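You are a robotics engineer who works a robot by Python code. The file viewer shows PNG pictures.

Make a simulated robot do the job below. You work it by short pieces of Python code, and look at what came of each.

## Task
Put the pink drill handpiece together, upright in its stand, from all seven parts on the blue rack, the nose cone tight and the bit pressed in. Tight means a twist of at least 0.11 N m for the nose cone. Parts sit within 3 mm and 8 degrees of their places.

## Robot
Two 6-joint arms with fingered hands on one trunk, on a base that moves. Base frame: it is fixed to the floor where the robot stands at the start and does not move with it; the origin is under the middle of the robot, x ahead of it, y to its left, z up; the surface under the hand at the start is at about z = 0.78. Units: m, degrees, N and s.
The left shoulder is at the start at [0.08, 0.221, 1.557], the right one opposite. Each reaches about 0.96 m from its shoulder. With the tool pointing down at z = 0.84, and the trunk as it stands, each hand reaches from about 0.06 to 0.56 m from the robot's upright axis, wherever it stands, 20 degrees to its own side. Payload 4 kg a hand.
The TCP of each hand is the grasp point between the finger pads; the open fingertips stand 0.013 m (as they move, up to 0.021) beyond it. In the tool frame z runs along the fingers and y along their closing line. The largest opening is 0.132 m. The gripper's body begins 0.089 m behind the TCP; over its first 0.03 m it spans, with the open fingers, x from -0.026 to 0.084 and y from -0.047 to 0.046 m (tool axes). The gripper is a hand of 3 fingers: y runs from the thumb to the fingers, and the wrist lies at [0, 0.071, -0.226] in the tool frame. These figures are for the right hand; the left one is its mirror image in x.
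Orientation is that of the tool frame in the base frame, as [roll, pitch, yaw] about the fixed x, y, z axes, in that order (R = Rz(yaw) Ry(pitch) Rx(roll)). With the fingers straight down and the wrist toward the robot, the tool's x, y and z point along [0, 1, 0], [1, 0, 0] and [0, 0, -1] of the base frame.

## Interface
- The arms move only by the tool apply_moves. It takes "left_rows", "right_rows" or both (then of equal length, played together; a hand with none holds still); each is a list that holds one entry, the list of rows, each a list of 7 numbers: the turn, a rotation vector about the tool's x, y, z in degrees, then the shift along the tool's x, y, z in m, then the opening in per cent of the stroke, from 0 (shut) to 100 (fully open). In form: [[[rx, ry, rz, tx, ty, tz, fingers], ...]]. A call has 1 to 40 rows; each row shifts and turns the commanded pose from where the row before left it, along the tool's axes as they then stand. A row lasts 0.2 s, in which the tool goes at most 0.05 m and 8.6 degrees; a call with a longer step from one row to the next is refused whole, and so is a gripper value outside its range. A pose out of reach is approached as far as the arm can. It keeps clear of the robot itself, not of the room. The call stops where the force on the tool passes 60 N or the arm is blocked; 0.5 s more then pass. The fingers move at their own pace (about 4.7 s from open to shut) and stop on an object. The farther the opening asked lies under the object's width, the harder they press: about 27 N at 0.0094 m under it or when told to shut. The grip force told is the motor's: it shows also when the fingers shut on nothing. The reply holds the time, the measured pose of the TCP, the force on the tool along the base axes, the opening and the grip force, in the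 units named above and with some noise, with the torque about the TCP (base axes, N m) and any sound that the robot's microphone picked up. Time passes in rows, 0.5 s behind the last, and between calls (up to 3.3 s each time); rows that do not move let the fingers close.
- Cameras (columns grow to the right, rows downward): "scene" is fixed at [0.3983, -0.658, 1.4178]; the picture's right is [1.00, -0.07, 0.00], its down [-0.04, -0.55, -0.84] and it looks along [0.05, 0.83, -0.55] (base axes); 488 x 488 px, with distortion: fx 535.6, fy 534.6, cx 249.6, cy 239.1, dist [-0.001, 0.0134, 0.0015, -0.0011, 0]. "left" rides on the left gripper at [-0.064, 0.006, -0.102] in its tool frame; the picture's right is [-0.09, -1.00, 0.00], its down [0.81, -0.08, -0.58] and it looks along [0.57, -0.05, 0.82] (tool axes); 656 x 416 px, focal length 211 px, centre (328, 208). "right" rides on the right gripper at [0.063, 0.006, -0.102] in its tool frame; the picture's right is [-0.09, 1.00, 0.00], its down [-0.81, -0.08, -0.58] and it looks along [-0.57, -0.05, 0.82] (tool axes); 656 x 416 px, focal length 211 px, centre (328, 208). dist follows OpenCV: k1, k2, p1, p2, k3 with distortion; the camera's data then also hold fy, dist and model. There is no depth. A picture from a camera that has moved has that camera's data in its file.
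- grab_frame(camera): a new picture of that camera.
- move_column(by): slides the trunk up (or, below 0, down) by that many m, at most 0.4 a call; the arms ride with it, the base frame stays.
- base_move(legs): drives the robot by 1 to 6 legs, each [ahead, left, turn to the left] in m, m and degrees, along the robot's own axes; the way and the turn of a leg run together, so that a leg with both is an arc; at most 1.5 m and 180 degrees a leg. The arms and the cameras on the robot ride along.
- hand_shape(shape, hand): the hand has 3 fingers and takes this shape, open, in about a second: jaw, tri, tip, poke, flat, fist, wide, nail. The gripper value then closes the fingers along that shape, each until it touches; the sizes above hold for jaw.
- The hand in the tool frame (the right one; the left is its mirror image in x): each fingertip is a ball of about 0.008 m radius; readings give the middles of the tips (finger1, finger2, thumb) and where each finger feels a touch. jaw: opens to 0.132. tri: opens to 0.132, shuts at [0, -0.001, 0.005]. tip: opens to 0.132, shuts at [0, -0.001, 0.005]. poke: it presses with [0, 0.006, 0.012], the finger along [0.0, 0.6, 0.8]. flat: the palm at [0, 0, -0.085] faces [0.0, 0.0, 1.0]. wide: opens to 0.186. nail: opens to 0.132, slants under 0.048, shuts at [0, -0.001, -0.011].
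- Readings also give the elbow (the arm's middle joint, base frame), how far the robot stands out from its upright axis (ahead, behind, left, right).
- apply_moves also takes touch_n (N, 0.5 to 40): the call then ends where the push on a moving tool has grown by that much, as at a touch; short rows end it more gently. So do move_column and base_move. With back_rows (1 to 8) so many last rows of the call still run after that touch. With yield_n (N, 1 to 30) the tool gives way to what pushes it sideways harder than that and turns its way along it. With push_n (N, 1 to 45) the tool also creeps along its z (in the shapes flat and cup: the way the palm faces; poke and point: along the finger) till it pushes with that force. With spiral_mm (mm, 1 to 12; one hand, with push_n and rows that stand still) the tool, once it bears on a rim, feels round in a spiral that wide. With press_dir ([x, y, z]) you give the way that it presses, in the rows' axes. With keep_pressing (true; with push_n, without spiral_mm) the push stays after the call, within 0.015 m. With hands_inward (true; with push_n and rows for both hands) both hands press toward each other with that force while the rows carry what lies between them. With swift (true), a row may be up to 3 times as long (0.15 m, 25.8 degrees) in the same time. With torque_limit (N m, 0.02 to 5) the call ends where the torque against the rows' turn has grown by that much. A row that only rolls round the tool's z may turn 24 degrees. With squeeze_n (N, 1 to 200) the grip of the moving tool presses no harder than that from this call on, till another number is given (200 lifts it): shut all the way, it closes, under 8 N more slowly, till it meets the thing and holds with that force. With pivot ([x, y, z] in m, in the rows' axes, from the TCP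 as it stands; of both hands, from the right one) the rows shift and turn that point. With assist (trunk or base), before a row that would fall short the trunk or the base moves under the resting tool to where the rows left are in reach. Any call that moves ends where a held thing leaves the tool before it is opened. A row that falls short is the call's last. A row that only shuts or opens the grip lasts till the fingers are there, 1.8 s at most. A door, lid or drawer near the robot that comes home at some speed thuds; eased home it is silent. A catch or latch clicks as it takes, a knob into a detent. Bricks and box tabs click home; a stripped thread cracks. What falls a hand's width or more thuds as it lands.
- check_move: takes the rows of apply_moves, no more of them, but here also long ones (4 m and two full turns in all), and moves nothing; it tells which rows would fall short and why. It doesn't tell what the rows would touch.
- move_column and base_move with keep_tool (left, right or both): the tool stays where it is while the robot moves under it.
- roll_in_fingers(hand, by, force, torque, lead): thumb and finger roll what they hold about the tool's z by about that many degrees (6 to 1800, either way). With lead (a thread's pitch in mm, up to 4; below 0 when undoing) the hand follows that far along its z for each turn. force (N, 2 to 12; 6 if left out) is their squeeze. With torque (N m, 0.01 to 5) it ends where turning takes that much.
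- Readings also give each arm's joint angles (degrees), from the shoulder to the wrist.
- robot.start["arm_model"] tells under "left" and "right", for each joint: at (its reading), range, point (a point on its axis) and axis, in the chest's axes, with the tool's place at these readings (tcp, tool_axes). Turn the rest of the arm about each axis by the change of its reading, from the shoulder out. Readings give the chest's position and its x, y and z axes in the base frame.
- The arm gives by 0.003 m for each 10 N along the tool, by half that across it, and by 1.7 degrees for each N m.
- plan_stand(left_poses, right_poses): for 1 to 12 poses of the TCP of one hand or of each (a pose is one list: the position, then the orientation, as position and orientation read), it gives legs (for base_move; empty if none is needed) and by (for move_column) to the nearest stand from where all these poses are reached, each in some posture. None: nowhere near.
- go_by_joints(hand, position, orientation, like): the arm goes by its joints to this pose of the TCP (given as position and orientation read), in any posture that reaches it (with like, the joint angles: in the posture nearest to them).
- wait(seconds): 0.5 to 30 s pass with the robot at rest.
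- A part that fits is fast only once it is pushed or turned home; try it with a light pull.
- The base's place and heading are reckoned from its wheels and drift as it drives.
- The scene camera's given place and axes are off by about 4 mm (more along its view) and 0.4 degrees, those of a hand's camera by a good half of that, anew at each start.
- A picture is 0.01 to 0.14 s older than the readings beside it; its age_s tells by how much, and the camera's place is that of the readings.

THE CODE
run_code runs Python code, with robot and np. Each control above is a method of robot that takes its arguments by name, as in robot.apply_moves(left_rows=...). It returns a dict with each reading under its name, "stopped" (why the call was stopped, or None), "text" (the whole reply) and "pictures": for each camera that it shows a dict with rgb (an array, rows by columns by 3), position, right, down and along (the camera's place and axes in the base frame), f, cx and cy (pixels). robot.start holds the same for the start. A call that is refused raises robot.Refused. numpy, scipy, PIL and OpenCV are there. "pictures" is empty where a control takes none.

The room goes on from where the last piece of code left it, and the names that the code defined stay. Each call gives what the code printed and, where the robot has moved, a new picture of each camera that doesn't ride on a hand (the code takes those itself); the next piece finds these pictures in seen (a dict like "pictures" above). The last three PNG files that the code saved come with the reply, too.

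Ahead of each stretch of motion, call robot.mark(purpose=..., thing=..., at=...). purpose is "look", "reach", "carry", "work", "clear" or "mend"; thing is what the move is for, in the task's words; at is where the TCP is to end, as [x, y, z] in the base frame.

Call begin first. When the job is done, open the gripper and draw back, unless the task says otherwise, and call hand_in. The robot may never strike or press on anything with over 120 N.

Request:
begin()

```text
The code runs in /workdir/runs/start0.
clock: 0.0
left_position: [0.7288, 0.22, 1.027]
left_orientation: [151.4, 0.0, 90.0]
left_force: [1.1, 0.3, 0.2]
left_moment: [0.01, 0.0, 0.01]
left_opening: 0.1319
left_grip_force: 0.1
left_shape: jaw
left_fingertips: [[-0.0122, 0.0741, 0.0052], [0.0119, 0.0742, 0.0053], [0.0, -0.0757, 0.0041]]
left_joint angles: [0.0, 36.6, 0.0, 56.7, 0.0, -104.5, 0.0]
left_elbow: [0.3358, 0.2187, 1.2775]
right_position: [0.6412, -0.2313, 0.9882]
right_orientation: [-179.9, 0.0, 89.9]
right_force: [0.8, 0.3, -0.3]
right_moment: [-0.01, 0.01, 0.03]
right_opening: 0.132
right_grip_force: 0.0
right_shape: jaw
right_fingertips: [[0.012, 0.0737, 0.0057], [-0.011, 0.0742, 0.0053], [-0.0004, -0.0755, 0.0044]]
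right_joint angles: [1.0, 48.1, 0.0, 28.1, -0.7, -116.1, -1.1]
right_elbow: [0.3846, -0.2263, 1.3333]
trunk travel left (down, up): [-0.809, 0.031]
robot x, y, heading: [-0.0008, 0.0032, -0.4]
stands out: [0.807, 0.29, 0.292, 0.294]
chest position: [0.0065, 0.0007, 1.556]
chest axes: [[1.0, 0.0, -0.0038], [0.0, 1.0, 0.0], [0.0038, 0.0, 1.0]]
at 0 s; pictures: scene
```

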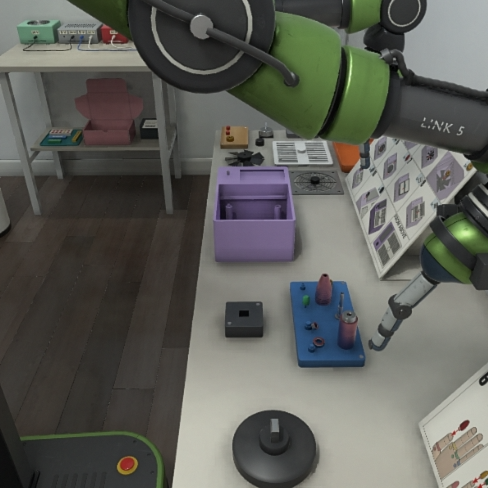

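```python
from PIL import Image
import cv2, json
print(robot.start.keys())
for k,v in robot.start.items():
    if k not in('pictures','text'): print(k, v)
def save(p,name,scale=1,crop=None):
    im=Image.fromarray(np.asarray(p['rgb']).astype(np.uint8))
    if crop: im=im.crop(crop)
    if scale!=1: im=im.resize((int(im.width*scale),int(im.height*scale)),Image.LANCZOS)
    im.save(name)
P={}
for c in ['scene','left','right']:
    r=robot.grab_frame(camera=c)
    p=r['pictures'][c]; P[c]=p
    print({k:v for k,v in p.items() if k!='rgb'})
    save(p,c+'.png',2)
```

```text
dict_keys(['stopped', 'text', 'clock', 'left_position', 'left_orientation', 'left_force', 'left_moment', 'left_opening', 'left_grip_force', 'left_shape', 'left_fingertips', 'left_joint angles', 'left_elbow', 'right_position', 'right_orientation', 'right_force', 'right_moment', 'right_opening', 'right_grip_force', 'right_shape', 'right_fingertips', 'right_joint angles', 'right_elbow', 'trunk travel left (down, up)', 'robot x, y, heading', 'stands out', 'chest position', 'chest axes', 'pictures', 'arm_model'])
stopped None
clock 0.0
left_position [0.7288, 0.22, 1.027]
left_orientation [151.4, 0.0, 90.0]
left_force [1.1, 0.3, 0.2]
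left_moment [0.01, 0.0, 0.01]
left_opening 0.1319
left_grip_force 0.1
left_shape jaw
left_fingertips [[-0.0122, 0.0741, 0.0052], [0.0119, 0.0742, 0.0053], [0.0, -0.0757, 0.0041]]
left_joint angles [0.0, 36.6, 0.0, 56.7, 0.0, -104.5, 0.0]
left_elbow [0.3358, 0.2187, 1.2775]
right_position [0.6412, -0.2313, 0.9882]
right_orientation [-179.9, 0.0, 89.9]
right_force [0.8, 0.3, -0.3]
right_moment [-0.01, 0.01, 0.03]
right_opening 0.132
right_grip_force 0.0
right_shape jaw
right_fingertips [[0.012, 0.0737, 0.0057], [-0.011, 0.0742, 0.0053], [-0.0004, -0.0755, 0.0044]]
right_joint angles [1.0, 48.1, 0.0, 28.1, -0.7, -116.1, -1.1]
right_elbow [0.3846, -0.2263, 1.3333]
trunk travel left (down, up) [-0.809, 0.031]
robot x, y, heading [-0.0008, 0.0032, -0.4]
stands out [0.807, 0.29, 0.292, 0.294]
chest position [0.0065, 0.0007, 1.556]
chest axes [[1.0, 0.0, -0.0038], [0.0, 1.0, 0.0], [0.0038, 0.0, 1.0]]
arm_model {'left': {'at': [0.0, 36.65, 0.0, 56.7, 0.0, -104.55, -0.01], 'range': [[-107.0, 107.0], [-66.0, 124.0], [0.0, 0.0], [2.0, 147.0], [-164.0, 164.0], [-115.0, 115.0], [-172.0, 172.0]], 'point': [[0.0737, 0.2209, 0.104], [0.0741, 0.2209, 0.0004], [0.1416, 0.2209, -0.0896], [0.3294, 0.2209, -0.2768], [0.441, 0.2208, -0.3079], [0.6731, 0.2208, -0.2935], [0.6598, 0.2208, -0.3622]], 'axis': [[-0.0038, 0.0, 1.0], [0.0, -1.0, 0.0], [0.0, 0.0, 0.0], [0.0, -1.0, 0.0], [-0.9981, 0.0, -0.0621], [0.0, -1.0, 0.0], [0.1905, -0.0001, 0.9817]], 'slides': [False, False, False, False, False, False, False], 'tcp': [0.7207, 0.2208, -0.525], 'tool_axes': [[0.0001, 1.0, 0.0], [0.8745, -0.0001, 0.485], [0.485, 0.0, -0.8745]]}, 'right': {'at': [1.0, 48.13, 0.0, 28.07, -0.71, -116.06, -1.08], 'range': [[-107.0, 107.0], [-66.0, 124.0], [0.0, 0.0], [2.0, 147.0], [-164.0, 164.0], [-115.0, 115.0], [-172.0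, 172.0]], 'point': [[0.0737, -0.2208, 0.104], [0.0741, -0.2208, 0.0004], [0.1581, -0.2223, -0.0743], [0.3795, -0.2261, -0.2204], [0.4769, -0.2278, -0.283], [0.7029, -0.2318, -0.3377], [0.6583, -0.2318, -0.3916]], 'axis': [[0.0038, 0.0, -1.0], [-0.0175, -0.9998, 0.0], [0.0, 0.0, 0.0], [-0.0175, -0.9998, 0.0], [0.9719, -0.017, -0.2349], [-0.0146, -0.9998, 0.0121], [-0.6381, 0.0, -0.77]], 'slides': [False, False, False, False, False, False, False], 'tcp': [0.6336, -0.2318, -0.5637], 'tool_axes': [[0.0, 1.0, 0.0], [1.0, 0.0, 0.0062], [0.0062, 0.0, -1.0]]}}
{'position': array([ 0.3983, -0.658 ,  1.4178]), 'right': array([ 0.9979, -0.0654,  0.    ]), 'down': array([-0.0359, -0.5482, -0.8356]), 'along': array([ 0.0546,  0.8338, -0.5494]), 'f': 535.6, 'cx': 249.6, 'cy': 239.1, 'fy': 534.6, 'dist': array([-0.001 ,  0.0134,  0.0015, -0.0011,  0.    ]), 'model': 'radial', 'age_s': 0.12}
{'position': array([0.6842, 0.1572, 1.1189]), 'right': array([-0.874 , -0.0919, -0.4771]), 'down': array([-0.3416,  0.8146,  0.4688]), 'along': array([ 0.3455,  0.5727, -0.7433]), 'f': 210.8, 'cx': 328.0, 'cy': 208.0, 'age_s': 0.121}
{'position': array([ 0.6477, -0.1671,  1.0909]), 'right': array([ 0.9957, -0.0923, -0.    ]), 'down': array([-0.0755, -0.8141,  0.5758]), 'along': array([-0.0532, -0.5733, -0.8176]), 'f': 210.8, 'cx': 328.0, 'cy': 208.0, 'age_s': 0.114}
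at 0 s; pictures: scene.png, left.png, right.png
```

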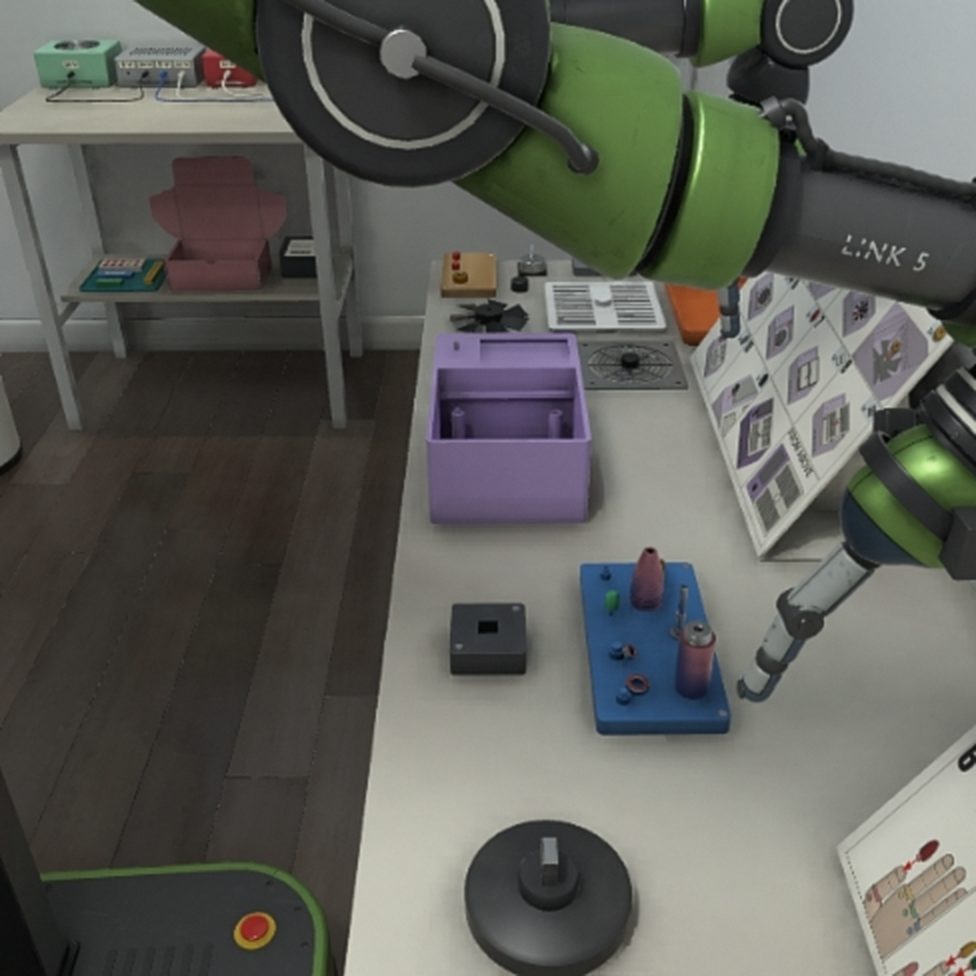

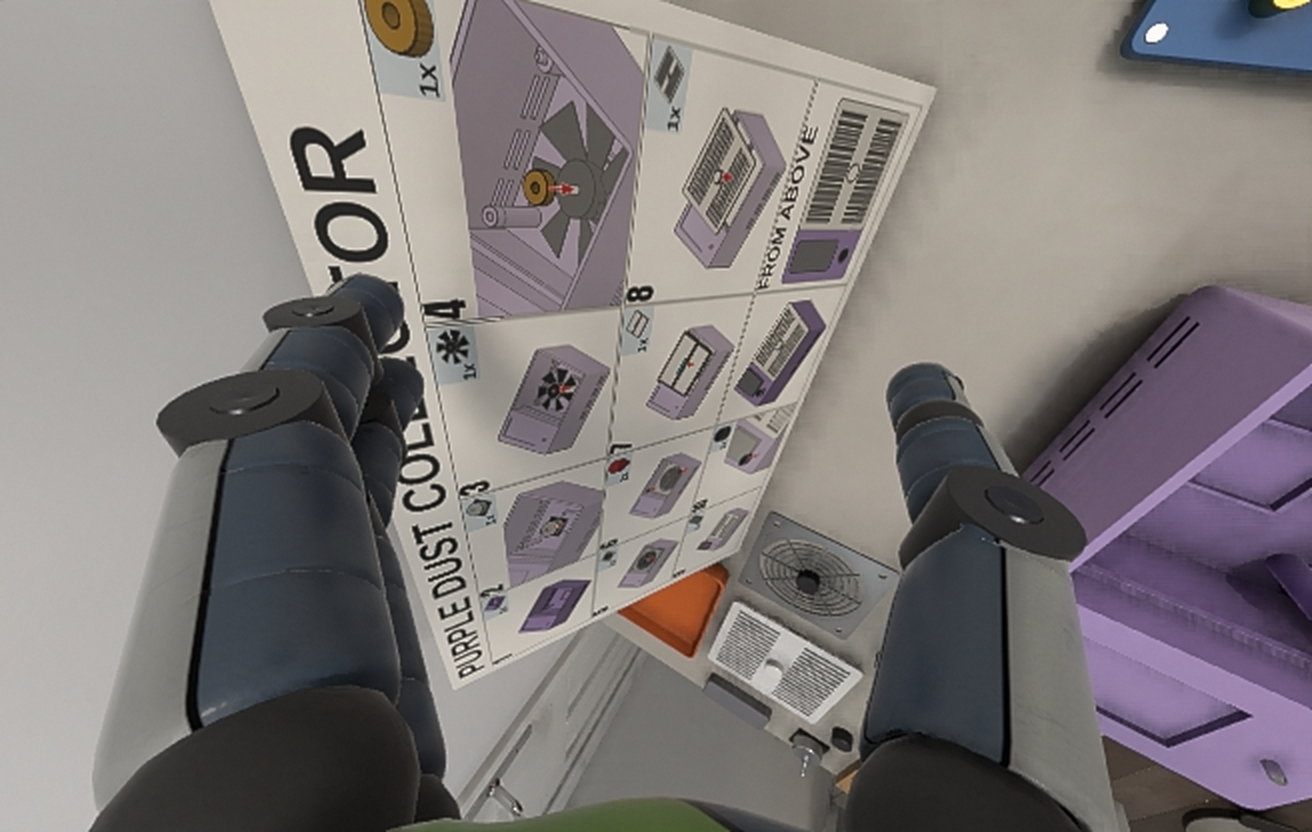

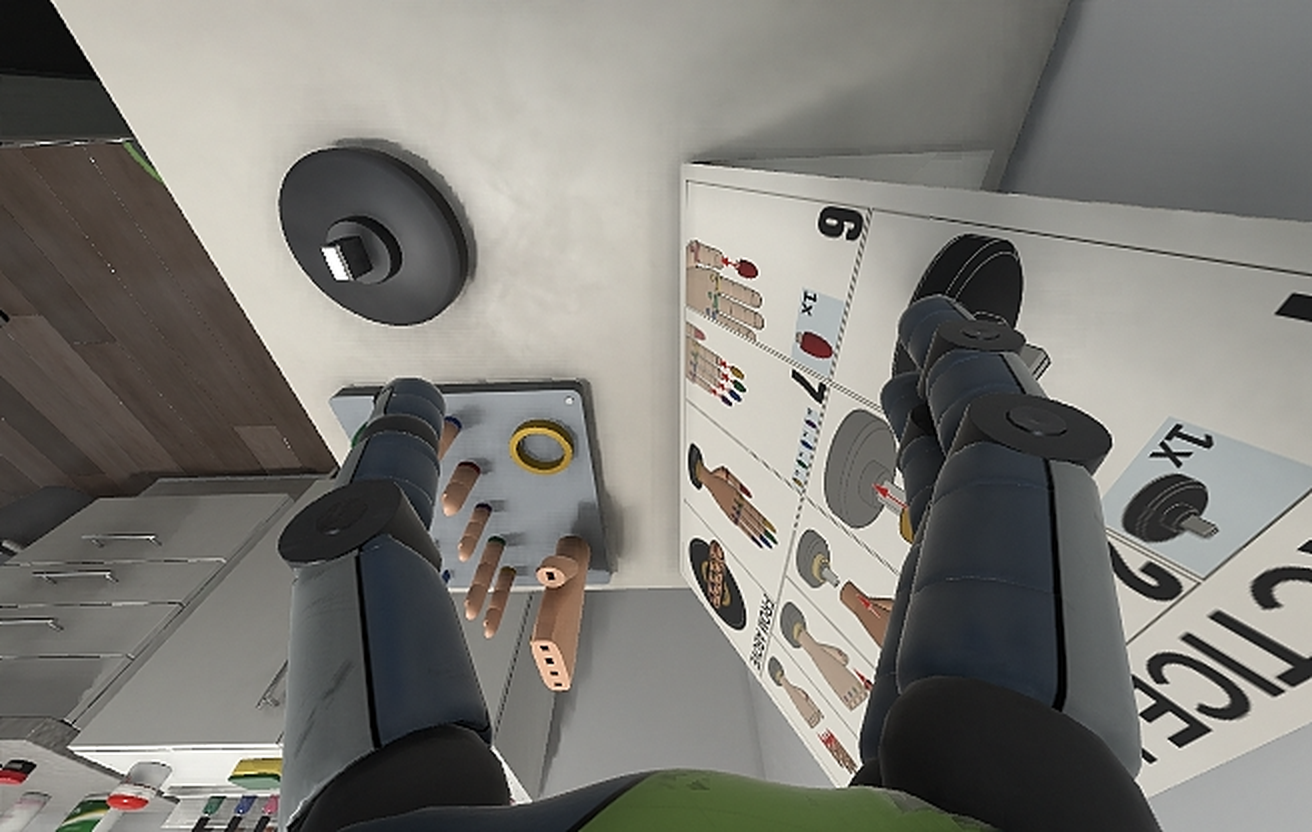

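```python
def avg(cam,n=8):
    fr=[];
    for i in range(n):
        p=robot.grab_frame(camera=cam)['pictures'][cam]; fr.append(np.asarray(p['rgb']).astype(np.float32))
    q=dict(p); q['rgb']=np.clip(np.mean(fr,0),0,255); q['frames']=fr
    return q
S0=avg('scene',16)
print(np.std(np.array(S0['frames']),0).mean())
save(S0,'a.png',9,(275,260,385,380))
save(S0,'b.png',10,(210,285,280,350))
print(robot.grab_frame(camera='scene')['text'])
```

```text
0.7295669
taken
at 0 s; pictures: a.png, b.png
```

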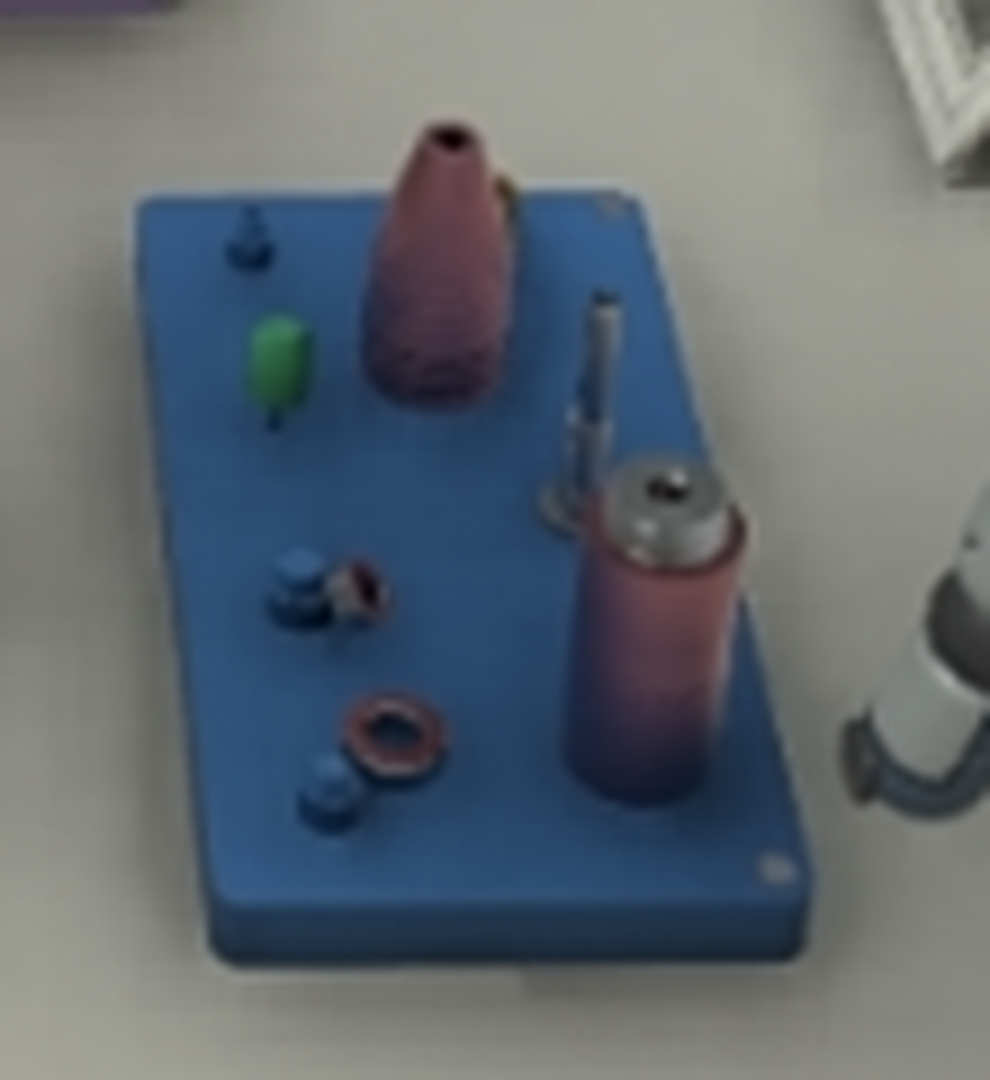

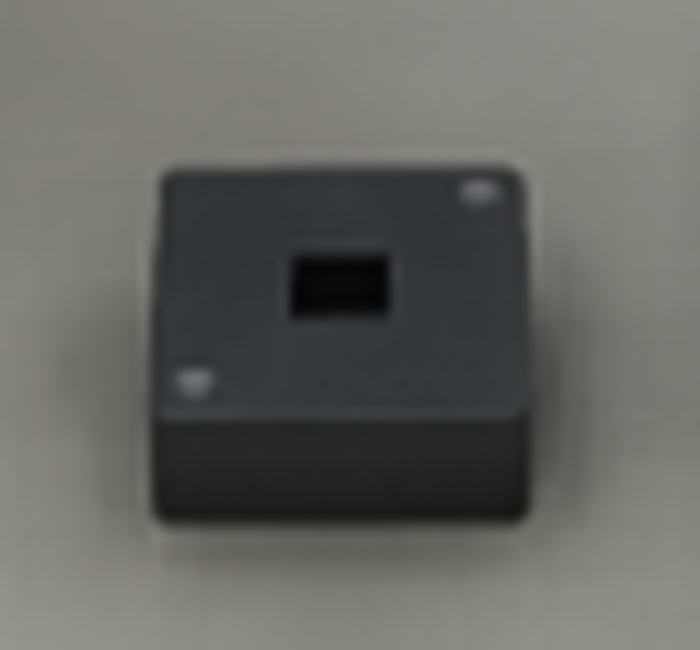

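```python
from scipy.spatial.transform import Rotation as Rot
def ray(p,u,v):
    if 'dist' in p and p.get('dist') is not None:
        K=np.array([[p['f'],0,p['cx']],[0,p.get('fy',p['f']),p['cy']],[0,0,1]])
        x,y=cv2.undistortPoints(np.array([[[u,v]]],float),K,np.array(p['dist'],float))[0,0]
    else:
        x,y=(u-p['cx'])/p['f'],(v-p['cy'])/p['f']
    d=np.array(p['along'])+x*np.array(p['right'])+y*np.array(p['down'])
    return np.array(p['position']),d/np.linalg.norm(d)
def onz(p,u,v,z):
    o,d=ray(p,u,v); return o+d*(z-o[2])/d[2]
def proj(p,X):
    X=np.asarray(X,float); d=X-np.array(p['position'])
    z=d@np.array(p['along']); x=d@np.array(p['right'])/z; y=d@np.array(p['down'])/z
    if 'dist' in p and p.get('dist') is not None:
        k1,k2,p1,p2,k3=p['dist']; r2=x*x+y*y; k=1+k1*r2+k2*r2*r2+k3*r2**3
        x,y=x*k+2*p1*x*y+p2*(r2+2*x*x), y*k+p1*(r2+2*y*y)+2*p2*x*y
    return np.stack([p['cx']+p['f']*x,p['cy']+p.get('fy',p['f'])*y],-1)
np.set_printoptions(precision=4,suppress=True,linewidth=150)
A=lambda u,v:(275+u/9,260+v/9)
B=lambda u,v:(210+u/10,285+v/10)
print('rack bottom',onz(S0,*A(215,965),.78),onz(S0,*A(805,960),.78))
for z in (.795,.80,.805): print(z,onz(S0,*A(212,900),z),onz(S0,*A(812,897),z),onz(S0,*A(135,198),z),onz(S0,*A(635,190),z))
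print('stand bottom',onz(S0,*B(155,522),.78),onz(S0,*B(528,522),.78))
for z in (.80,.805,.81): print(z,onz(S0,*B(153,417),z),onz(S0,*B(530,417),z),onz(S0,*B(160,168),z),onz(S0,*B(525,168),z),onz(S0,*B(341,286),z))
for n,uv in dict(body=(637,765),spindle=(580,505),big=(395,738),small=(355,615),cone=(432,365),bit=(274,420),peg1=(250,252),peg2=(300,605),peg3=(330,805)).items():
    print(n,onz(S0,*A(*uv),.80))
L0=avg('left',8); save(L0,'a.png',8,(540,0,656,60))
R0=avg('right',8)
save(S0,'b.png',4,(280,60,488,330))
```

```text
rack bottom [ 0.5156 -0.0653  0.78  ] [ 0.6199 -0.0709  0.78  ]
0.795 [ 0.5145 -0.0641  0.795 ] [ 0.6195 -0.0703  0.795 ] [0.5266 0.135  0.795 ] [0.6318 0.1309 0.795 ]
0.8 [ 0.5136 -0.0689  0.8   ] [ 0.6177 -0.075   0.8   ] [0.5256 0.1286 0.8   ] [0.63   0.1245 0.8   ]
0.805 [ 0.5126 -0.0736  0.805 ] [ 0.6159 -0.0797  0.805 ] [0.5246 0.1223 0.805 ] [0.6281 0.1182 0.805 ]
stand bottom [0.4012 0.0103 0.78  ] [0.4642 0.0062 0.78  ]
0.8 [0.4015 0.0145 0.8   ] [0.4647 0.0104 0.8   ] [0.4045 0.0792 0.8   ] [0.4693 0.0749 0.8   ] [0.4348 0.0455 0.8   ]
0.805 [0.4014 0.0091 0.805 ] [0.4641 0.005  0.805 ] [0.4044 0.0732 0.805 ] [0.4688 0.069  0.805 ] [0.4345 0.0398 0.805 ]
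0.81 [0.4014 0.0037 0.81  ] [ 0.4636 -0.0005  0.81  ] [0.4044 0.0672 0.81  ] [0.4682 0.063  0.81  ] [0.4342 0.0341 0.81  ]
body [ 0.5943 -0.0413  0.8   ]
spindle [0.5984 0.0282 0.8   ]
big [ 0.5521 -0.0317  0.8   ]
small [0.5503 0.0007 0.8   ]
cone [0.5775 0.0712 0.8   ]
bit [0.5437 0.0567 0.8   ]
peg1 [0.5468 0.1092 0.8   ]
peg2 [0.5405 0.0041 0.8   ]
peg3 [ 0.5377 -0.0476  0.8   ]
at 0 s; pictures: a.png, b.png
```

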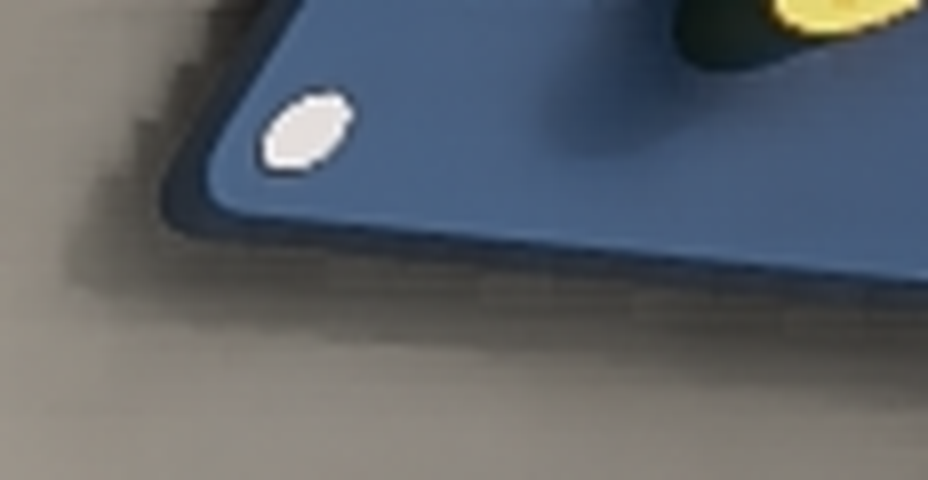

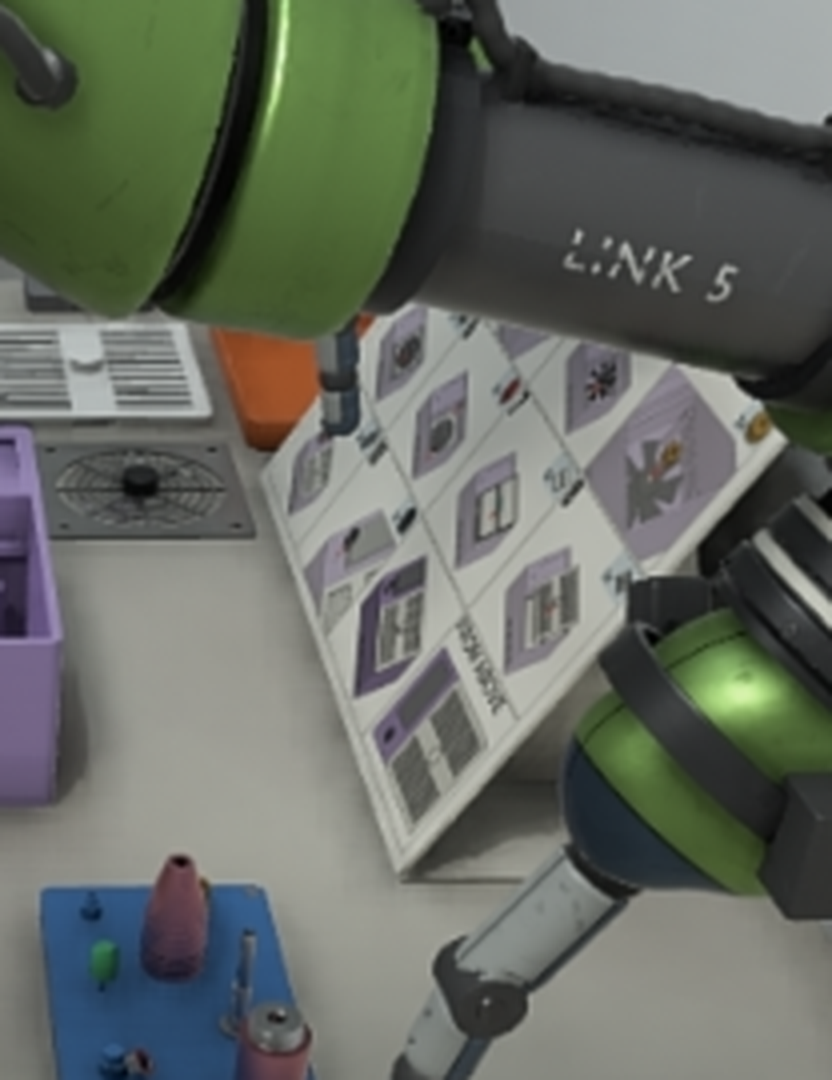

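```python
from scipy.optimize import least_squares
AM=robot.start['arm_model']
def fk(hand,q,pts=False):
    m=AM[hand]; R=np.eye(3); t=np.zeros(3); ps=[]
    for i in range(7):
        a=np.array(m['axis'][i],float); p=np.array(m['point'][i])
        ps.append(R@p+t)
        if np.linalg.norm(a)<.5: continue
        Ri=Rot.from_rotvec(a/np.linalg.norm(a)*np.radians(q[i]-m['at'][i])).as_matrix()
        t=t+R@(p-Ri@p); R=R@Ri
    T=np.array(m['tool_axes']).T
    if pts: return R@np.array(m['tcp'])+t,R@T,np.array(ps)
    return R@np.array(m['tcp'])+t,R@T
last=robot.start
def chest(r=None):
    r=r or last
    return np.array(r['chest position']),np.array(r['chest axes']).T
def ik(hand,pos,R,q0=None,off=np.zeros(3)):
    cp,cR=chest(); cp=cp+off
    pl=cR.T@(np.array(pos)-cp); Rl=cR.T@R
    idx=[0,1,3,4,5,6]; rg=np.array(AM[hand]['range'])[idx]
    q0=np.array(q0 if q0 is not None else last[hand+'_joint angles'],float)
    def f(x):
        q=np.zeros(7); q[idx]=x; p,Rr=fk(hand,q)
        return np.r_[(p-pl)*1000,np.degrees(Rot.from_matrix(Rr@Rl.T).as_rotvec())*3]
    s=least_squares(f,np.clip(q0[idx],rg[:,0]+.01,rg[:,1]-.01),bounds=(rg[:,0],rg[:,1]))
    q=np.zeros(7); q[idx]=s.x
    return q,np.linalg.norm(s.fun)
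E=lambda r,p,y:Rot.from_euler('xyz',[r,p,y],degrees=True).as_matrix()
cp,cR=chest(); p,R=fk('left',last['left_joint angles']); print(cp+cR@p,Rot.from_matrix(cR@R).as_euler('xyz',degrees=True))
for name,pos in dict(body=(.596,-.037,.85),bodyup=(.596,-.037,.96),big=(.553,-.028,.80),brass=(.59,.11,.80),stand=(.4345,.041,.86),standup=(.4345,.041,1.0)).items():
    q=None
    for yaw in [150,120,90,60,30,0,-30,-60,-90]:
        q,e=ik('left',pos,E(180,0,yaw),q); print(name,yaw,np.round(q),round(e,1))
```

```text
[0.7249 0.2215 1.0277] [151.2049  -0.0033  90.0044]
body 150 [-20.  44.   0.  12.  43. -65.  58.] 24.5
body 120 [-22.  45.   0.  12.  31. -76.  39.] 40.4
body 90 [-24.  46.   0.  12.  15. -82.  19.] 50.9
body 60 [-27.  46.   0.  12.  -2. -84.  -2.] 53.9
body 30 [-30.  45.   0.  12. -19. -81. -23.] 49.1
body 0 [-32.  45.   0.  12. -34. -73. -43.] 37.3
body -30 [-33.  44.   0.  12. -45. -62. -62.] 20.5
body -60 [-33.  43.   0.  12. -52. -47. -83.] 2.0
body -90 [ -30.   47.    0.    2.  -54.  -25. -104.] 11.2
bodyup 150 [-20.  36.   0.  44.  39. -90.  76.] 0.0
bodyup 120 [-21.  52.   0.  14.  30. -94.  46.] 0.0
bodyup 90 [ -24.   54.    0.   12.   15. -100.   22.] 11.5
bodyup 60 [ -27.   54.    0.   12.   -2. -102.   -3.] 14.9
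bodyup 30 [-30.  54.   0.  12. -19. -99. -27.] 9.6
bodyup 0 [-33.  58.   0.   2. -33. -86. -47.] 1.9
bodyup -30 [-34.  57.   0.   2. -43. -74. -69.] 20.6
bodyup -60 [-34.  57.   0.   2. -45. -60. -92.] 41.3
bodyup -90 [ -31.   57.    0.    2.  -34.  -43. -128.] 58.5
big 150 [-21.  39.   0.  12.  45. -60.  54.] 26.2
big 120 [-23.  40.   0.  12.  32. -71.  37.] 41.3
big 90 [-25.  41.   0.  12.  16. -78.  18.] 51.3
big 60 [-28.  41.   0.  12.  -1. -80.  -1.] 54.4
big 30 [-31.  41.   0.  12. -18. -77. -21.] 50.2
big 0 [-33.  40.   0.  12. -34. -70. -39.] 39.4
big -30 [-35.  38.   0.  12. -47. -59. -57.] 23.8
big -60 [-34.  37.   0.  12. -56. -44. -75.] 6.3
big -90 [-32.  41.   0.   2. -68. -22. -88.] 6.1
brass 150 [ -6.  39.   0.  12.  38. -68.  45.] 28.1
brass 120 [ -8.  40.   0.  12.  24. -76.  27.] 40.9
brass 90 [-11.  40.   0.  12.   7. -80.   8.] 47.5
brass 60 [-14.  40.   0.  12. -10. -80. -12.] 46.8
brass 30 [-17.  40.   0.  12. -26. -75. -31.] 39.0
brass 0 [-19.  39.   0.  12. -40. -66. -49.] 25.4
brass -30 [-20.  37.   0.  12. -52. -53. -66.] 8.3
brass -60 [-18.  41.   0.   2. -65. -33. -78.] 6.6
brass -90 [ -15.   40.    0.    2.  -57.  -12. -113.] 17.7
stand 150 [-17.   6.   0.  73.  39. -90.  73.] 0.0
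stand 120 [ -19.   12.    0.   66.   30. -104.   50.] 0.0
stand 90 [ -23.   16.    0.   60.   16. -113.   24.] 0.0
stand 60 [ -27.   17.    0.   58.   -2. -115.   -3.] 1.1
stand 30 [ -32.   15.    0.   61.  -19. -112.  -30.] 0.0
stand 0 [ -35.   11.    0.   67.  -32. -102.  -54.] 0.0
stand -30 [-37.   5.   0.  74. -40. -86. -78.] 0.0
stand -60 [ -36.   -1.    0.   81.  -40.  -67. -102.] 0.0
stand -90 [ -33.   -5.    0.   86.  -27.  -49. -135.] 0.0
standup 150 [ -17.    4.    0.   99.   41. -108.   89.] 0.0
standup 120 [ -20.    4.    0.   98.   35. -115.   65.] 31.0
standup 90 [ -25.    0.    0.  100.   19. -115.   35.] 69.0
standup 60 [ -27.   -2.    0.  101.   -2. -115.   -4.] 81.4
standup 30 [ -30.    1.    0.  100.  -23. -115.  -41.] 63.2
standup 0 [ -35.    5.    0.   97.  -37. -115.  -70.] 21.4
standup -30 [ -37.    3.    0.  100.  -41. -105.  -93.] 0.0
standup -60 [ -36.   -2.    0.  106.  -36.  -86. -117.] 0.0
standup -90 [ -33.   -7.    0.  111.  -22.  -70. -146.] 0.0
at 0 s; pictures: none, as the robot has not moved
```

```python
pts=dict(body=(.596,-.037,.85),bodyup=(.596,-.037,.92),big=(.553,-.028,.80),brass=(.59,.11,.80),stand=(.4345,.041,.86),standup=(.4345,.041,1.0))
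for hand,yaws in (('left',[210,180,165,150,135,120,90,30,0,-30]),('right',[-30,0,30,60,90,180,210])):
  for dz in (0,-.05,-.1):
    for yaw in yaws:
        out=[]
        for n,pos in pts.items():
            s=np.sign(np.sin(np.radians(yaw-(65 if hand=='left' else 115))))
            q,e=ik(hand,pos,E(180,0,yaw),[-20,20,0,60,30*s,-80,70*s],off=np.array([0,0,dz]))
            out.append('%s e%4.1f el%4.0f w%4.0f r%4.0f'%(n,e,q[3],q[5],q[6]))
        print(hand,dz,yaw,' | '.join(out))
```

```text
109 w-105 r 106
left -0.05 150 body e 3.5 el  12 w -73 r  62 | bodyup e 0.0 el  47 w -91 r  78 | big e 2.1 el  12 w -69 r  59 | brass e 4.7 el  12 w -76 r  49 | stand e 0.0 el  84 w -97 r  79 | standup e 0.0 el 106 w-114 r  95
left -0.05 135 body e12.6 el  12 w -79 r  52 | bodyup e 0.0 el  38 w -97 r  64 | big e10.8 el  12 w -75 r  50 | brass e12.3 el  12 w -81 r  40 | stand e 0.0 el  80 w-105 r  67 | standup e25.3 el 106 w-115 r  83
left -0.05 120 body e20.5 el  12 w -84 r  42 | bodyup e 0.0 el  26 w-100 r  49 | big e18.4 el  12 w -80 r  40 | brass e18.4 el  12 w -85 r  30 | stand e 0.0 el  77 w-112 r  55 | standup e50.6 el 108 w-115 r  70
left -0.05 90 body e31.5 el  12 w -91 r  20 | bodyup e 8.5 el  12 w-102 r  22 | big e29.1 el  12 w -86 r  20 | brass e25.5 el  12 w -89 r   9 | stand e25.1 el  75 w-115 r  28 | standup e89.4 el 111 w-115 r  37
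left -0.05 30 body e29.6 el  12 w -89 r -25 | bodyup e 6.5 el  12 w-100 r -28 | big e28.0 el  12 w -86 r -23 | brass e16.4 el  12 w -84 r -33 | stand e19.7 el  75 w-115 r -34 | standup e83.4 el 110 w-115 r -45
left -0.05 0 body e17.1 el  12 w -81 r -46 | bodyup e 0.0 el  32 w -99 r -56 | big e16.3 el  12 w -78 r -43 | brass e 1.8 el  12 w -74 r -53 | stand e 0.0 el  78 w-109 r -60 | standup e40.9 el 107 w-115 r -76
left -0.05 -30 body e 0.0 el  19 w -72 r -69 | bodyup e 0.0 el  51 w -88 r -84 | big e 0.0 el  18 w -69 r -64 | brass e 0.0 el  42 w -67 r -83 | stand e 0.0 el  85 w -93 r -83 | standup e 0.0 el 107 w-111 r -99
left -0.1 210 body e 0.0 el  66 w -58 r 134 | bodyup e 0.0 el  78 w -69 r 140 | big e 0.0 el  66 w -52 r 132 | brass e 0.0 el  66 w -62 r 114 | stand e 0.0 el 104 w -67 r 137 | standup e 0.0 el 123 w -89 r 147
left -0.1 180 body e 0.0 el  57 w -73 r 102 | bodyup e 0.0 el  70 w -83 r 110 | big e 0.0 el  58 w -69 r 100 | brass e 0.0 el  56 w -79 r  87 | stand e 0.0 el  99 w -85 r 108 | standup e 0.0 el 118 w-103 r 122
left -0.1 165 body e 0.0 el  50 w -81 r  88 | bodyup e 0.0 el  65 w -91 r  97 | big e 0.0 el  52 w -77 r  86 | brass e 0.0 el  50 w -87 r  74 | stand e 0.0 el  96 w -94 r  96 | standup e 0.0 el 115 w-112 r 112
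left -0.1 150 body e 0.0 el  41 w -88 r  75 | bodyup e 0.0 el  59 w -99 r  84 | big e 0.0 el  45 w -85 r  73 | brass e 0.0 el  42 w -93 r  61 | stand e 0.0 el  93 w-103 r  84 | standup e16.4 el 114 w-115 r 101
left -0.1 135 body e 0.0 el  29 w -92 r  60 | bodyup e 0.0 el  52 w-106 r  70 | big e 0.0 el  36 w -90 r  60 | brass e 0.0 el  33 w -97 r  48 | stand e 0.0 el  89 w-112 r  72 | standup e43.5 el 115 w-115 r  89
left -0.1 120 body e 3.1 el  12 w -91 r  45 | bodyup e 0.0 el  45 w-111 r  56 | big e 0.0 el  22 w -92 r  45 | brass e 0.0 el  21 w -97 r  34 | stand e14.0 el  88 w-115 r  61 | standup e69.0 el 116 w-115 r  75
left -0.1 90 body e14.6 el  12 w -99 r  22 | bodyup e 2.1 el  26 w-115 r  26 | big e 9.6 el  12 w -95 r  21 | brass e 6.1 el  12 w -98 r   9 | stand e51.1 el  90 w-115 r  32 | standup e108.6 el 120 w-115 r  40
left -0.1 30 body e12.7 el  12 w -97 r -27 | bodyup e 1.8 el  31 w-115 r -33 | big e 8.5 el  12 w -94 r -24 | brass e 0.0 el  26 w -98 r -39 | stand e45.4 el  90 w-115 r -38 | standup e102.4 el 119 w-115 r -48
left -0.1 0 body e 0.0 el  17 w -91 r -51 | bodyup e 0.0 el  48 w-109 r -63 | big e 0.0 el  27 w -92 r -50 | brass e 0.0 el  45 w -91 r -65 | stand e 4.6 el  88 w-115 r -65 | standup e59.1 el 115 w-115 r -81
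left -0.1 -30 body e 0.0 el  45 w -85 r -81 | bodyup e 0.0 el  62 w -95 r -90 | big e 0.0 el  47 w -83 r -77 | brass e 0.0 el  58 w -76 r -91 | stand e 0.0 el  94 w-100 r -89 | standup e 5.5 el 113 w-115 r-105
right 0 -30 body e 0.0 el  46 w  47 r -67 | bodyup e114.0 el  69 w -33 r-172 | big e 0.0 el  40 w  39 r -73 | brass e33.3 el  12 w  19 r -84 | stand e65.0 el  79 w -34 r-172 | standup e78.5 el 106 w -57 r-172
right 0 0 body e 0.0 el  28 w  62 r-100 | bodyup e 0.0 el  56 w  76 r -86 | big e 0.0 el  15 w  52 r-109 | brass e46.0 el  12 w  37 r-107 | stand e 0.0 el  74 w  64 r -75 | standup e150.7 el 106 w -38 r-172
right 0 30 body e13.3 el  12 w -71 r  54 | bodyup e 0.0 el  41 w -90 r  67 | big e17.3 el  12 w -65 r  51 | brass e62.0 el  12 w -52 r  56 | stand e 0.0 el  66 w -82 r  80 | standup e 0.0 el  93 w-101 r  96
right 0 60 body e28.3 el  12 w -81 r  34 | bodyup e 1.3 el  12 w -92 r  38 | big e31.7 el  12 w -75 r  33 | brass e77.0 el  12 w -63 r  39 | stand e 0.0 el  57 w -97 r  56 | standup e 9.6 el  87 w-115 r  72
right 0 90 body e37.1 el  12 w -86 r  14 | bodyup e10.8 el  12 w -98 r  15 | big e40.5 el  12 w -81 r  14 | brass e87.8 el  12 w -71 r  21 | stand e 0.0 el  48 w-106 r  31 | standup e55.3 el  89 w-115 r  45
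right 0 180 body e18.4 el  12 w -74 r -48 | bodyup e 0.0 el  35 w -93 r -59 | big e24.7 el  12 w -70 r -43 | brass e79.6 el  12 w -65 r -36 | stand e 0.0 el  53 w-102 r -46 | standup e31.1 el  88 w-115 r -62
right 0 210 body e 0.6 el  12 w -62 r -67 | bodyup e 0.0 el  52 w -80 r -86 | big e 8.3 el  12 w -58 r -60 | brass e65.2 el  12 w -54 r -53 | stand e 0.0 el  62 w -89 r -70 | standup e 0.0 el  90 w-108 r -86
right -0.05 -30 body e110.4 el  63 w -29 r-172 | bodyup e121.9 el  80 w -42 r-172 | big e 0.0 el  59 w  49 r -61 | brass e 4.5 el  12 w  26 r -69 | stand e70.1 el  90 w -43 r-172 | standup e82.8 el 113 w -66 r-172
right -0.05 0 body e 0.0 el  50 w  72 r -89 | bodyup e 0.0 el  67 w  83 r -80 | big e 0.0 el  49 w  66 r -92 | brass e19.2 el  12 w  44 r -99 | stand e 0.0 el  85 w  71 r -69 | standup e158.3 el 114 w -45 r-172
right -0.05 30 body e 0.0 el  33 w -85 r  64 | bodyup e 0.0 el  56 w -99 r  74 | big e 0.0 el  31 w -79 r  62 | brass e37.1 el  12 w -59 r  61 | stand e 0.0 el  78 w -89 r  86 | standup e 0.0 el 100 w-107 r 101
right -0.05 60 body e 8.5 el  12 w -89 r  37 | bodyup e 0.0 el  42 w-110 r  47 | big e 9.0 el  12 w -84 r  36 | brass e53.6 el  12 w -71 r  42 | stand e 0.0 el  70 w-105 r  62 | standup e30.0 el  98 w-115 r  78
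right -0.05 90 body e17.8 el  12 w -95 r  15 | bodyup e 0.0 el  30 w-114 r  18 | big e18.4 el  12 w -89 r  16 | brass e65.2 el  12 w -78 r  23 | stand e 5.6 el  63 w-115 r  36 | standup e76.8 el 101 w-115 r  49
right -0.05 180 body e 0.0 el  23 w -86 r -55 | bodyup e 0.0 el  52 w-102 r -66 | big e 1.5 el  12 w -79 r -46 | brass e56.3 el  12 w -72 r -39 | stand e 0.0 el  66 w-111 r -51 | standup e51.9 el  99 w-115 r -67
right -0.05 210 body e 0.0 el  46 w -77 r -83 | bodyup e 0.0 el  64 w -88 r -92 | big e 0.0 el  42 w -74 r -76 | brass e40.5 el  12 w -61 r -57 | stand e 0.0 el  74 w -97 r -76 | standup e 0.0 el  97 w-114 r -91
right -0.1 -30 body e118.9 el  76 w -39 r-172 | bodyup e128.5 el  90 w -52 r-172 | big e104.7 el  73 w -33 r-172 | brass e65.6 el   2 w -14 r-172 | stand e74.8 el 100 w -51 r-172 | standup e86.6 el 120 w -76 r-172
right -0.1 0 body e 0.0 el  63 w  80 r -82 | bodyup e 0.0 el  76 w  89 r -75 | big e 0.0 el  63 w  74 r -84 | brass e 0.0 el  26 w  55 r -86 | stand e144.4 el  98 w -32 r-172 | standup e165.7 el 122 w -53 r-172
right -0.1 30 body e 0.0 el  51 w -95 r  72 | bodyup e 0.0 el  66 w-106 r  80 | big e 0.0 el  52 w -90 r  70 | brass e15.6 el  12 w -66 r  66 | stand e 0.0 el  87 w -96 r  91 | standup e 0.0 el 106 w-113 r 107
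right -0.1 60 body e 0.0 el  35 w-105 r  45 | bodyup e13.4 el  52 w-115 r  53 | big e 0.0 el  38 w-101 r  44 | brass e33.3 el  12 w -78 r  46 | stand e 0.0 el  79 w-113 r  67 | standup e48.7 el 106 w-115 r  84
right -0.1 90 body e 0.9 el  12 w-103 r  16 | bodyup e19.2 el  16 w-115 r  18 | big e 0.0 el  20 w-102 r  18 | brass e45.7 el  12 w -86 r  24 | stand e35.6 el  78 w-115 r  41 | standup e96.4 el 110 w-115 r  53
right -0.1 180 body e 0.0 el  46 w -99 r -64 | bodyup e 0.0 el  62 w-110 r -72 | big e 0.0 el  45 w -96 r -58 | brass e36.2 el  12 w -80 r -41 | stand e12.3 el  78 w-115 r -57 | standup e70.9 el 108 w-115 r -72
right -0.1 210 body e 0.0 el  60 w -85 r -90 | bodyup e 0.0 el  73 w -94 r -98 | big e 0.0 el  58 w -82 r -83 | brass e19.4 el  12 w -69 r -62 | stand e 0.0 el  84 w-103 r -81 | standup e17.0 el 105 w-115 r -97
at 0 s; pictures: none, as the robot has not moved
```

```python
c0=onz(R0,341,82.5,.78); print('card R corner',c0,onz(S0,418,425,.78), 'far corner',onz(R0,340,287,.78))
def ony(p,u,v,y):
    o,d=ray(p,u,v); return o+d*(y-o[1])/d[1]
def onx(p,u,v,x):
    o,d=ray(p,u,v); return o+d*(x-o[0])/d[0]
def plane(p,a,b):
    o,d1=ray(p,*a); _,d2=ray(p,*b); n=np.cross(d1,d2); return n/np.linalg.norm(n),o
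n1,o1=plane(R0,(341,82.5),(655,110)); n2,o2=plane(S0,(418,425),(487,363))
d=np.cross(n1,n2); d/=np.linalg.norm(d); print('edge dir',d)
print('card L corner',onz(S0,380,278,.78),onz(L0,468,44,.78))
n1,o1=plane(L0,(468,44),(330,0)); n2,o2=plane(S0,(380,278),(476,170))
d=np.cross(n1,n2); d/=np.linalg.norm(d); print('edge dir',d)
print('box',onz(S0,216,261,.78),onz(S0,293,261,.78),ony(S0,214,220,.225))
print('rack dot', onz(L0,540+307/8,131/8,.795), onz(S0,*A(608,205),.795))
print('brass', onz(L0,540+850/8,5/8,.795),onz(L0,540+850/8,5/8,.805),onz(L0,540+850/8,5/8,.815),onz(L0,540+750/8,35/8,.795))
for i in range(4):
    r=robot.grab_frame(camera='left'); print(r.keys(), r['pictures']['left']['position'], r['pictures']['left']['along'])
```

```text
card R corner [ 0.6619 -0.1924  0.78  ] [ 0.6687 -0.1847  0.78  ] far corner [ 0.6349 -0.6236  0.78  ]
edge dir [ 0.4907 -0.0189  0.8711]
card L corner [0.7068 0.1553 0.78  ] [0.6915 0.1282 0.78  ]
edge dir [ 0.4988 -0.0282  0.8663]
box [0.388  0.2332 0.78  ] [0.5447 0.2229 0.78  ] [0.3876 0.225  0.883 ]
rack dot [0.6129 0.1055 0.795 ] [0.6251 0.1262 0.795 ]
brass [0.5768 0.0954 0.795 ] [0.5802 0.0973 0.805 ] [0.5835 0.0992 0.815 ] [0.5826 0.0976 0.795 ]
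dict_keys(['stopped', 'text', 'taken', 'pictures']) [0.6842 0.1572 1.1189] [ 0.3455  0.5727 -0.7433]
dict_keys(['stopped', 'text', 'taken', 'pictures']) [0.6842 0.1572 1.1189] [ 0.3455  0.5727 -0.7433]
dict_keys(['stopped', 'text', 'taken', 'pictures']) [0.6842 0.1572 1.1189] [ 0.3455  0.5727 -0.7433]
dict_keys(['stopped', 'text', 'taken', 'pictures']) [0.6842 0.1572 1.1189] [ 0.3455  0.5727 -0.7433]
at 0 s; pictures: none, as the robot has not moved
```

```python
pts['look']=(.58,.08,.92); pts['cone']=(.578,.07,.83); pts['bit']=(.544,.055,.825)
for dz in (0,-.03):
    for yaw in (225,210,195,180,170):
        out=[]
        for n,pos in pts.items():
            q,e=ik('left',pos,E(180,0,yaw),[-20,20,0,60,30,-80,70],off=np.array([0,0,dz]))
            out.append('%s e%.0f el%.0f w%.0f r%.0f'%(n,e,q[3],q[5],q[6]))
        print(dz,yaw,' | '.join(out))
print([m for m in dir(robot) if not m.startswith('_')])
```

```text
0 225 body e0 el39 w-32 r141 | bodyup e0 el62 w-47 r151 | big e0 el35 w-25 r135 | brass e0 el37 w-35 r112 | stand e0 el86 w-44 r148 | standup e0 el111 w-67 r157 | look e0 el75 w-55 r138 | cone e0 el51 w-39 r127 | bit e0 el58 w-39 r132
0 210 body e0 el34 w-38 r117 | bodyup e0 el59 w-53 r130 | big e0 el29 w-32 r109 | brass e0 el29 w-43 r92 | stand e0 el85 w-52 r127 | standup e0 el110 w-73 r140 | look e0 el72 w-63 r121 | cone e0 el47 w-47 r108 | bit e0 el55 w-47 r112
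0 195 body e0 el24 w-45 r96 | bodyup e0 el55 w-60 r113 | big e0 el12 w-37 r83 | brass e3 el12 w-48 r72 | stand e0 el83 w-62 r111 | standup e0 el108 w-81 r125 | look e0 el68 w-72 r106 | cone e0 el41 w-56 r92 | bit e0 el51 w-56 r96
0 180 body e6 el12 w-50 r78 | bodyup e0 el48 w-68 r98 | big e9 el12 w-46 r72 | brass e11 el12 w-55 r63 | stand e0 el80 w-71 r97 | standup e0 el105 w-90 r112 | look e0 el63 w-80 r92 | cone e0 el32 w-63 r77 | bit e0 el44 w-65 r83
0 170 body e12 el12 w-55 r71 | bodyup e0 el43 w-73 r88 | big e15 el12 w-51 r66 | brass e17 el12 w-60 r57 | stand e0 el78 w-78 r89 | standup e0 el103 w-96 r104 | look e0 el60 w-86 r84 | cone e0 el20 w-66 r66 | bit e0 el39 w-70 r74
-0.03 225 body e0 el51 w-39 r147 | bodyup e0 el68 w-52 r153 | big e0 el49 w-32 r144 | brass e0 el50 w-41 r121 | stand e0 el93 w-49 r151 | standup e0 el116 w-72 r158 | look e0 el81 w-60 r140 | cone e0 el61 w-45 r133 | bit e0 el67 w-44 r137
-0.03 210 body e0 el47 w-45 r124 | bodyup e0 el66 w-58 r134 | big e0 el45 w-40 r120 | brass e0 el45 w-50 r103 | stand e0 el91 w-56 r130 | standup e0 el114 w-77 r142 | look e0 el78 w-67 r124 | cone e0 el57 w-53 r114 | bit e0 el64 w-52 r117
-0.03 195 body e0 el42 w-53 r106 | bodyup e0 el62 w-65 r117 | big e0 el40 w-48 r101 | brass e0 el38 w-58 r87 | stand e0 el89 w-66 r114 | standup e0 el112 w-85 r128 | look e0 el74 w-76 r109 | cone e0 el53 w-61 r98 | bit e0 el60 w-61 r102
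-0.03 180 body e0 el32 w-60 r90 | bodyup e0 el57 w-73 r102 | big e0 el31 w-56 r85 | brass e0 el26 w-64 r72 | stand e0 el86 w-75 r100 | standup e0 el109 w-94 r115 | look e0 el70 w-84 r96 | cone e0 el46 w-70 r84 | bit e0 el55 w-70 r88
-0.03 170 body e0 el20 w-63 r78 | bodyup e0 el52 w-79 r93 | big e0 el19 w-58 r73 | brass e2 el12 w-65 r60 | stand e0 el84 w-82 r92 | standup e0 el107 w-100 r107 | look e0 el66 w-90 r87 | cone e0 el41 w-75 r76 | bit e0 el51 w-76 r80
['Refused', 'start']
at 0 s; pictures: none, as the robot has not moved
```

```python
from scipy.spatial.transform import Slerp
def pose(hand,r=None):
    r=r or last
    return np.array(r[hand+'_position']),E(*r[hand+'_orientation'])
GR={'left':100.,'right':100.}
pc=lambda w:float(np.clip(w/0.132*100,0,100))
def rows_from(p0,R0,poses):
    rows=[];p,R=np.array(p0,float),R0
    for (p1,R1,g) in poses:
        rv=np.degrees(Rot.from_matrix(R.T@R1).as_rotvec()); t=R.T@(np.array(p1)-p)
        rows.append([*map(float,rv),*map(float,t),float(g)]); p,R=np.array(p1,float),R1
    return rows
def path(p0,R0,wps,g,vmax=.035,wmax=7.,blend=.02,ramp=3):
    """wps: list of (pos,R). Rounded corners, eased speed. g: opening %, or function of progress"""
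    Ps=[np.array(p0,float)]+[np.array(w[0],float) for w in wps]; Rs=[R0]+[w[1] for w in wps]
    cost=[max(np.linalg.norm(Ps[i+1]-Ps[i])/vmax,np.degrees(Rot.from_matrix(Rs[i].T@Rs[i+1]).magnitude())/wmax,1e-3) for i in range(len(wps))]
    s=np.r_[0,np.cumsum(cost)]; T=s[-1]; sl=Slerp(s,Rot.from_matrix(np.array(Rs))); Ps=np.array(Ps)
    n=int(np.ceil(T+ramp)) if T>ramp else max(2,int(np.ceil(2*np.sqrt(T*ramp))))
    k=np.arange(n)+.5; v=np.minimum(1,np.minimum(k,n-k)/ramp); u=np.cumsum(v)/v.sum()*T
    out=[]
    for x in u:
        x=min(x,T); h=min(blend/vmax,x,T-x); xs=np.clip(np.linspace(x-h,x+h,21),0,T)
        p=np.array([np.interp(xs,s,Ps[:,j]).mean() for j in range(3)]); R=sl(xs).mean().as_matrix()
        out.append((p,R,g(x/T) if callable(g) else g))
    return out
def brief(r,hand='left'):
    print('t',r['clock'],'stop:',r['stopped'],'| pos',r[hand+'_position'],'ori',r[hand+'_orientation'],'F',r[hand+'_force'],'M',r[hand+'_moment'],'open',r[hand+'_opening'],'grip',r[hand+'_grip_force'])
def do(hand,rows,quiet=False,**kw):
    global last
    r=robot.apply_moves(**{hand+'_rows':[rows]},**kw); last=r; GR[hand]=rows[-1][6]
    if not quiet: brief(r,hand)
    return r
def plan(hand,wps,g=None,**kw):
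    p0,R0=pose(hand); return rows_from(p0,R0,path(p0,R0,wps,GR[hand] if g is None else g,**kw))
def chk(hand,rows):
    r=robot.check_move(**{hand+'_rows':[rows]}); print(len(rows),'rows:',r['text']); return r
D=lambda yaw:E(180,0,yaw)
rows=plan('left',[((.585,.115,.935),D(177))],g=75)
chk('left',rows)
robot.mark(purpose='reach',thing='motor body of the pink drill handpiece',at=[.594,-.04,.85])
r=do('left',rows); print(r['text']); print(r['pictures'].keys())
L1=avg('left',8); save(L1,'a.png',2)
```

```text
16 rows: every row is in reach
left fingertips at the last pose, as now bent (base frame): [[0.599, 0.189, 0.93], [0.575, 0.19, 0.93], [0.579, 0.041, 0.931]]
t 4.5 stop: None | pos [0.5836, 0.1147, 0.9353] ori [-179.8, 0.0, 176.9] F [-0.6, -0.5, 0.0] M [-0.03, 0.01, -0.03] open 0.098 grip 0.0
clock: 4.5
left_position: [0.5836, 0.1147, 0.9353]
left_orientation: [-179.8, 0.0, 176.9]
left_force: [-0.6, -0.5, 0.0]
left_moment: [-0.03, 0.01, -0.03]
left_opening: 0.098
left_grip_force: 0.0
left_shape: jaw
left_fingertips: [[-0.0121, 0.057, 0.0052], [0.0116, 0.0567, 0.0045], [0.0004, -0.0592, 0.004]]
left_joint angles: [-3.8, 20.1, 0.0, 67.1, 40.1, -87.2, 88.5]
left_elbow: [0.2431, 0.2116, 1.2205]
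right_position: [0.641, -0.2313, 0.9885]
right_orientation: [-179.8, 0.0, 89.9]
right_force: [0.0, 0.5, -0.2]
right_moment: [-0.02, 0.04, 0.04]
right_opening: 0.132
right_grip_force: 0.0
right_shape: jaw
right_fingertips: [[0.012, 0.0737, 0.0057], [-0.011, 0.0742, 0.0053], [-0.0004, -0.0755, 0.0044]]
right_joint angles: [1.0, 48.4, 0.0, 27.5, -0.7, -115.9, -1.1]
right_elbow: [0.3855, -0.2258, 1.337]
left joints allow a turn about the tool's z of: [270.0, -70.0]
trunk travel left (down, up): [-0.809, 0.031]
robot x, y, heading: [-0.0008, 0.0032, -0.4]
stands out: [0.767, 0.29, 0.297, 0.294]
chest position: [0.0061, -0.0006, 1.5565]
chest axes: [[1.0, 0.0, -0.0034], [0.0, 1.0, 0.0002], [0.0034, -0.0002, 1.0]]
dict_keys([])
at 4 s; pictures: scene, a.png
```

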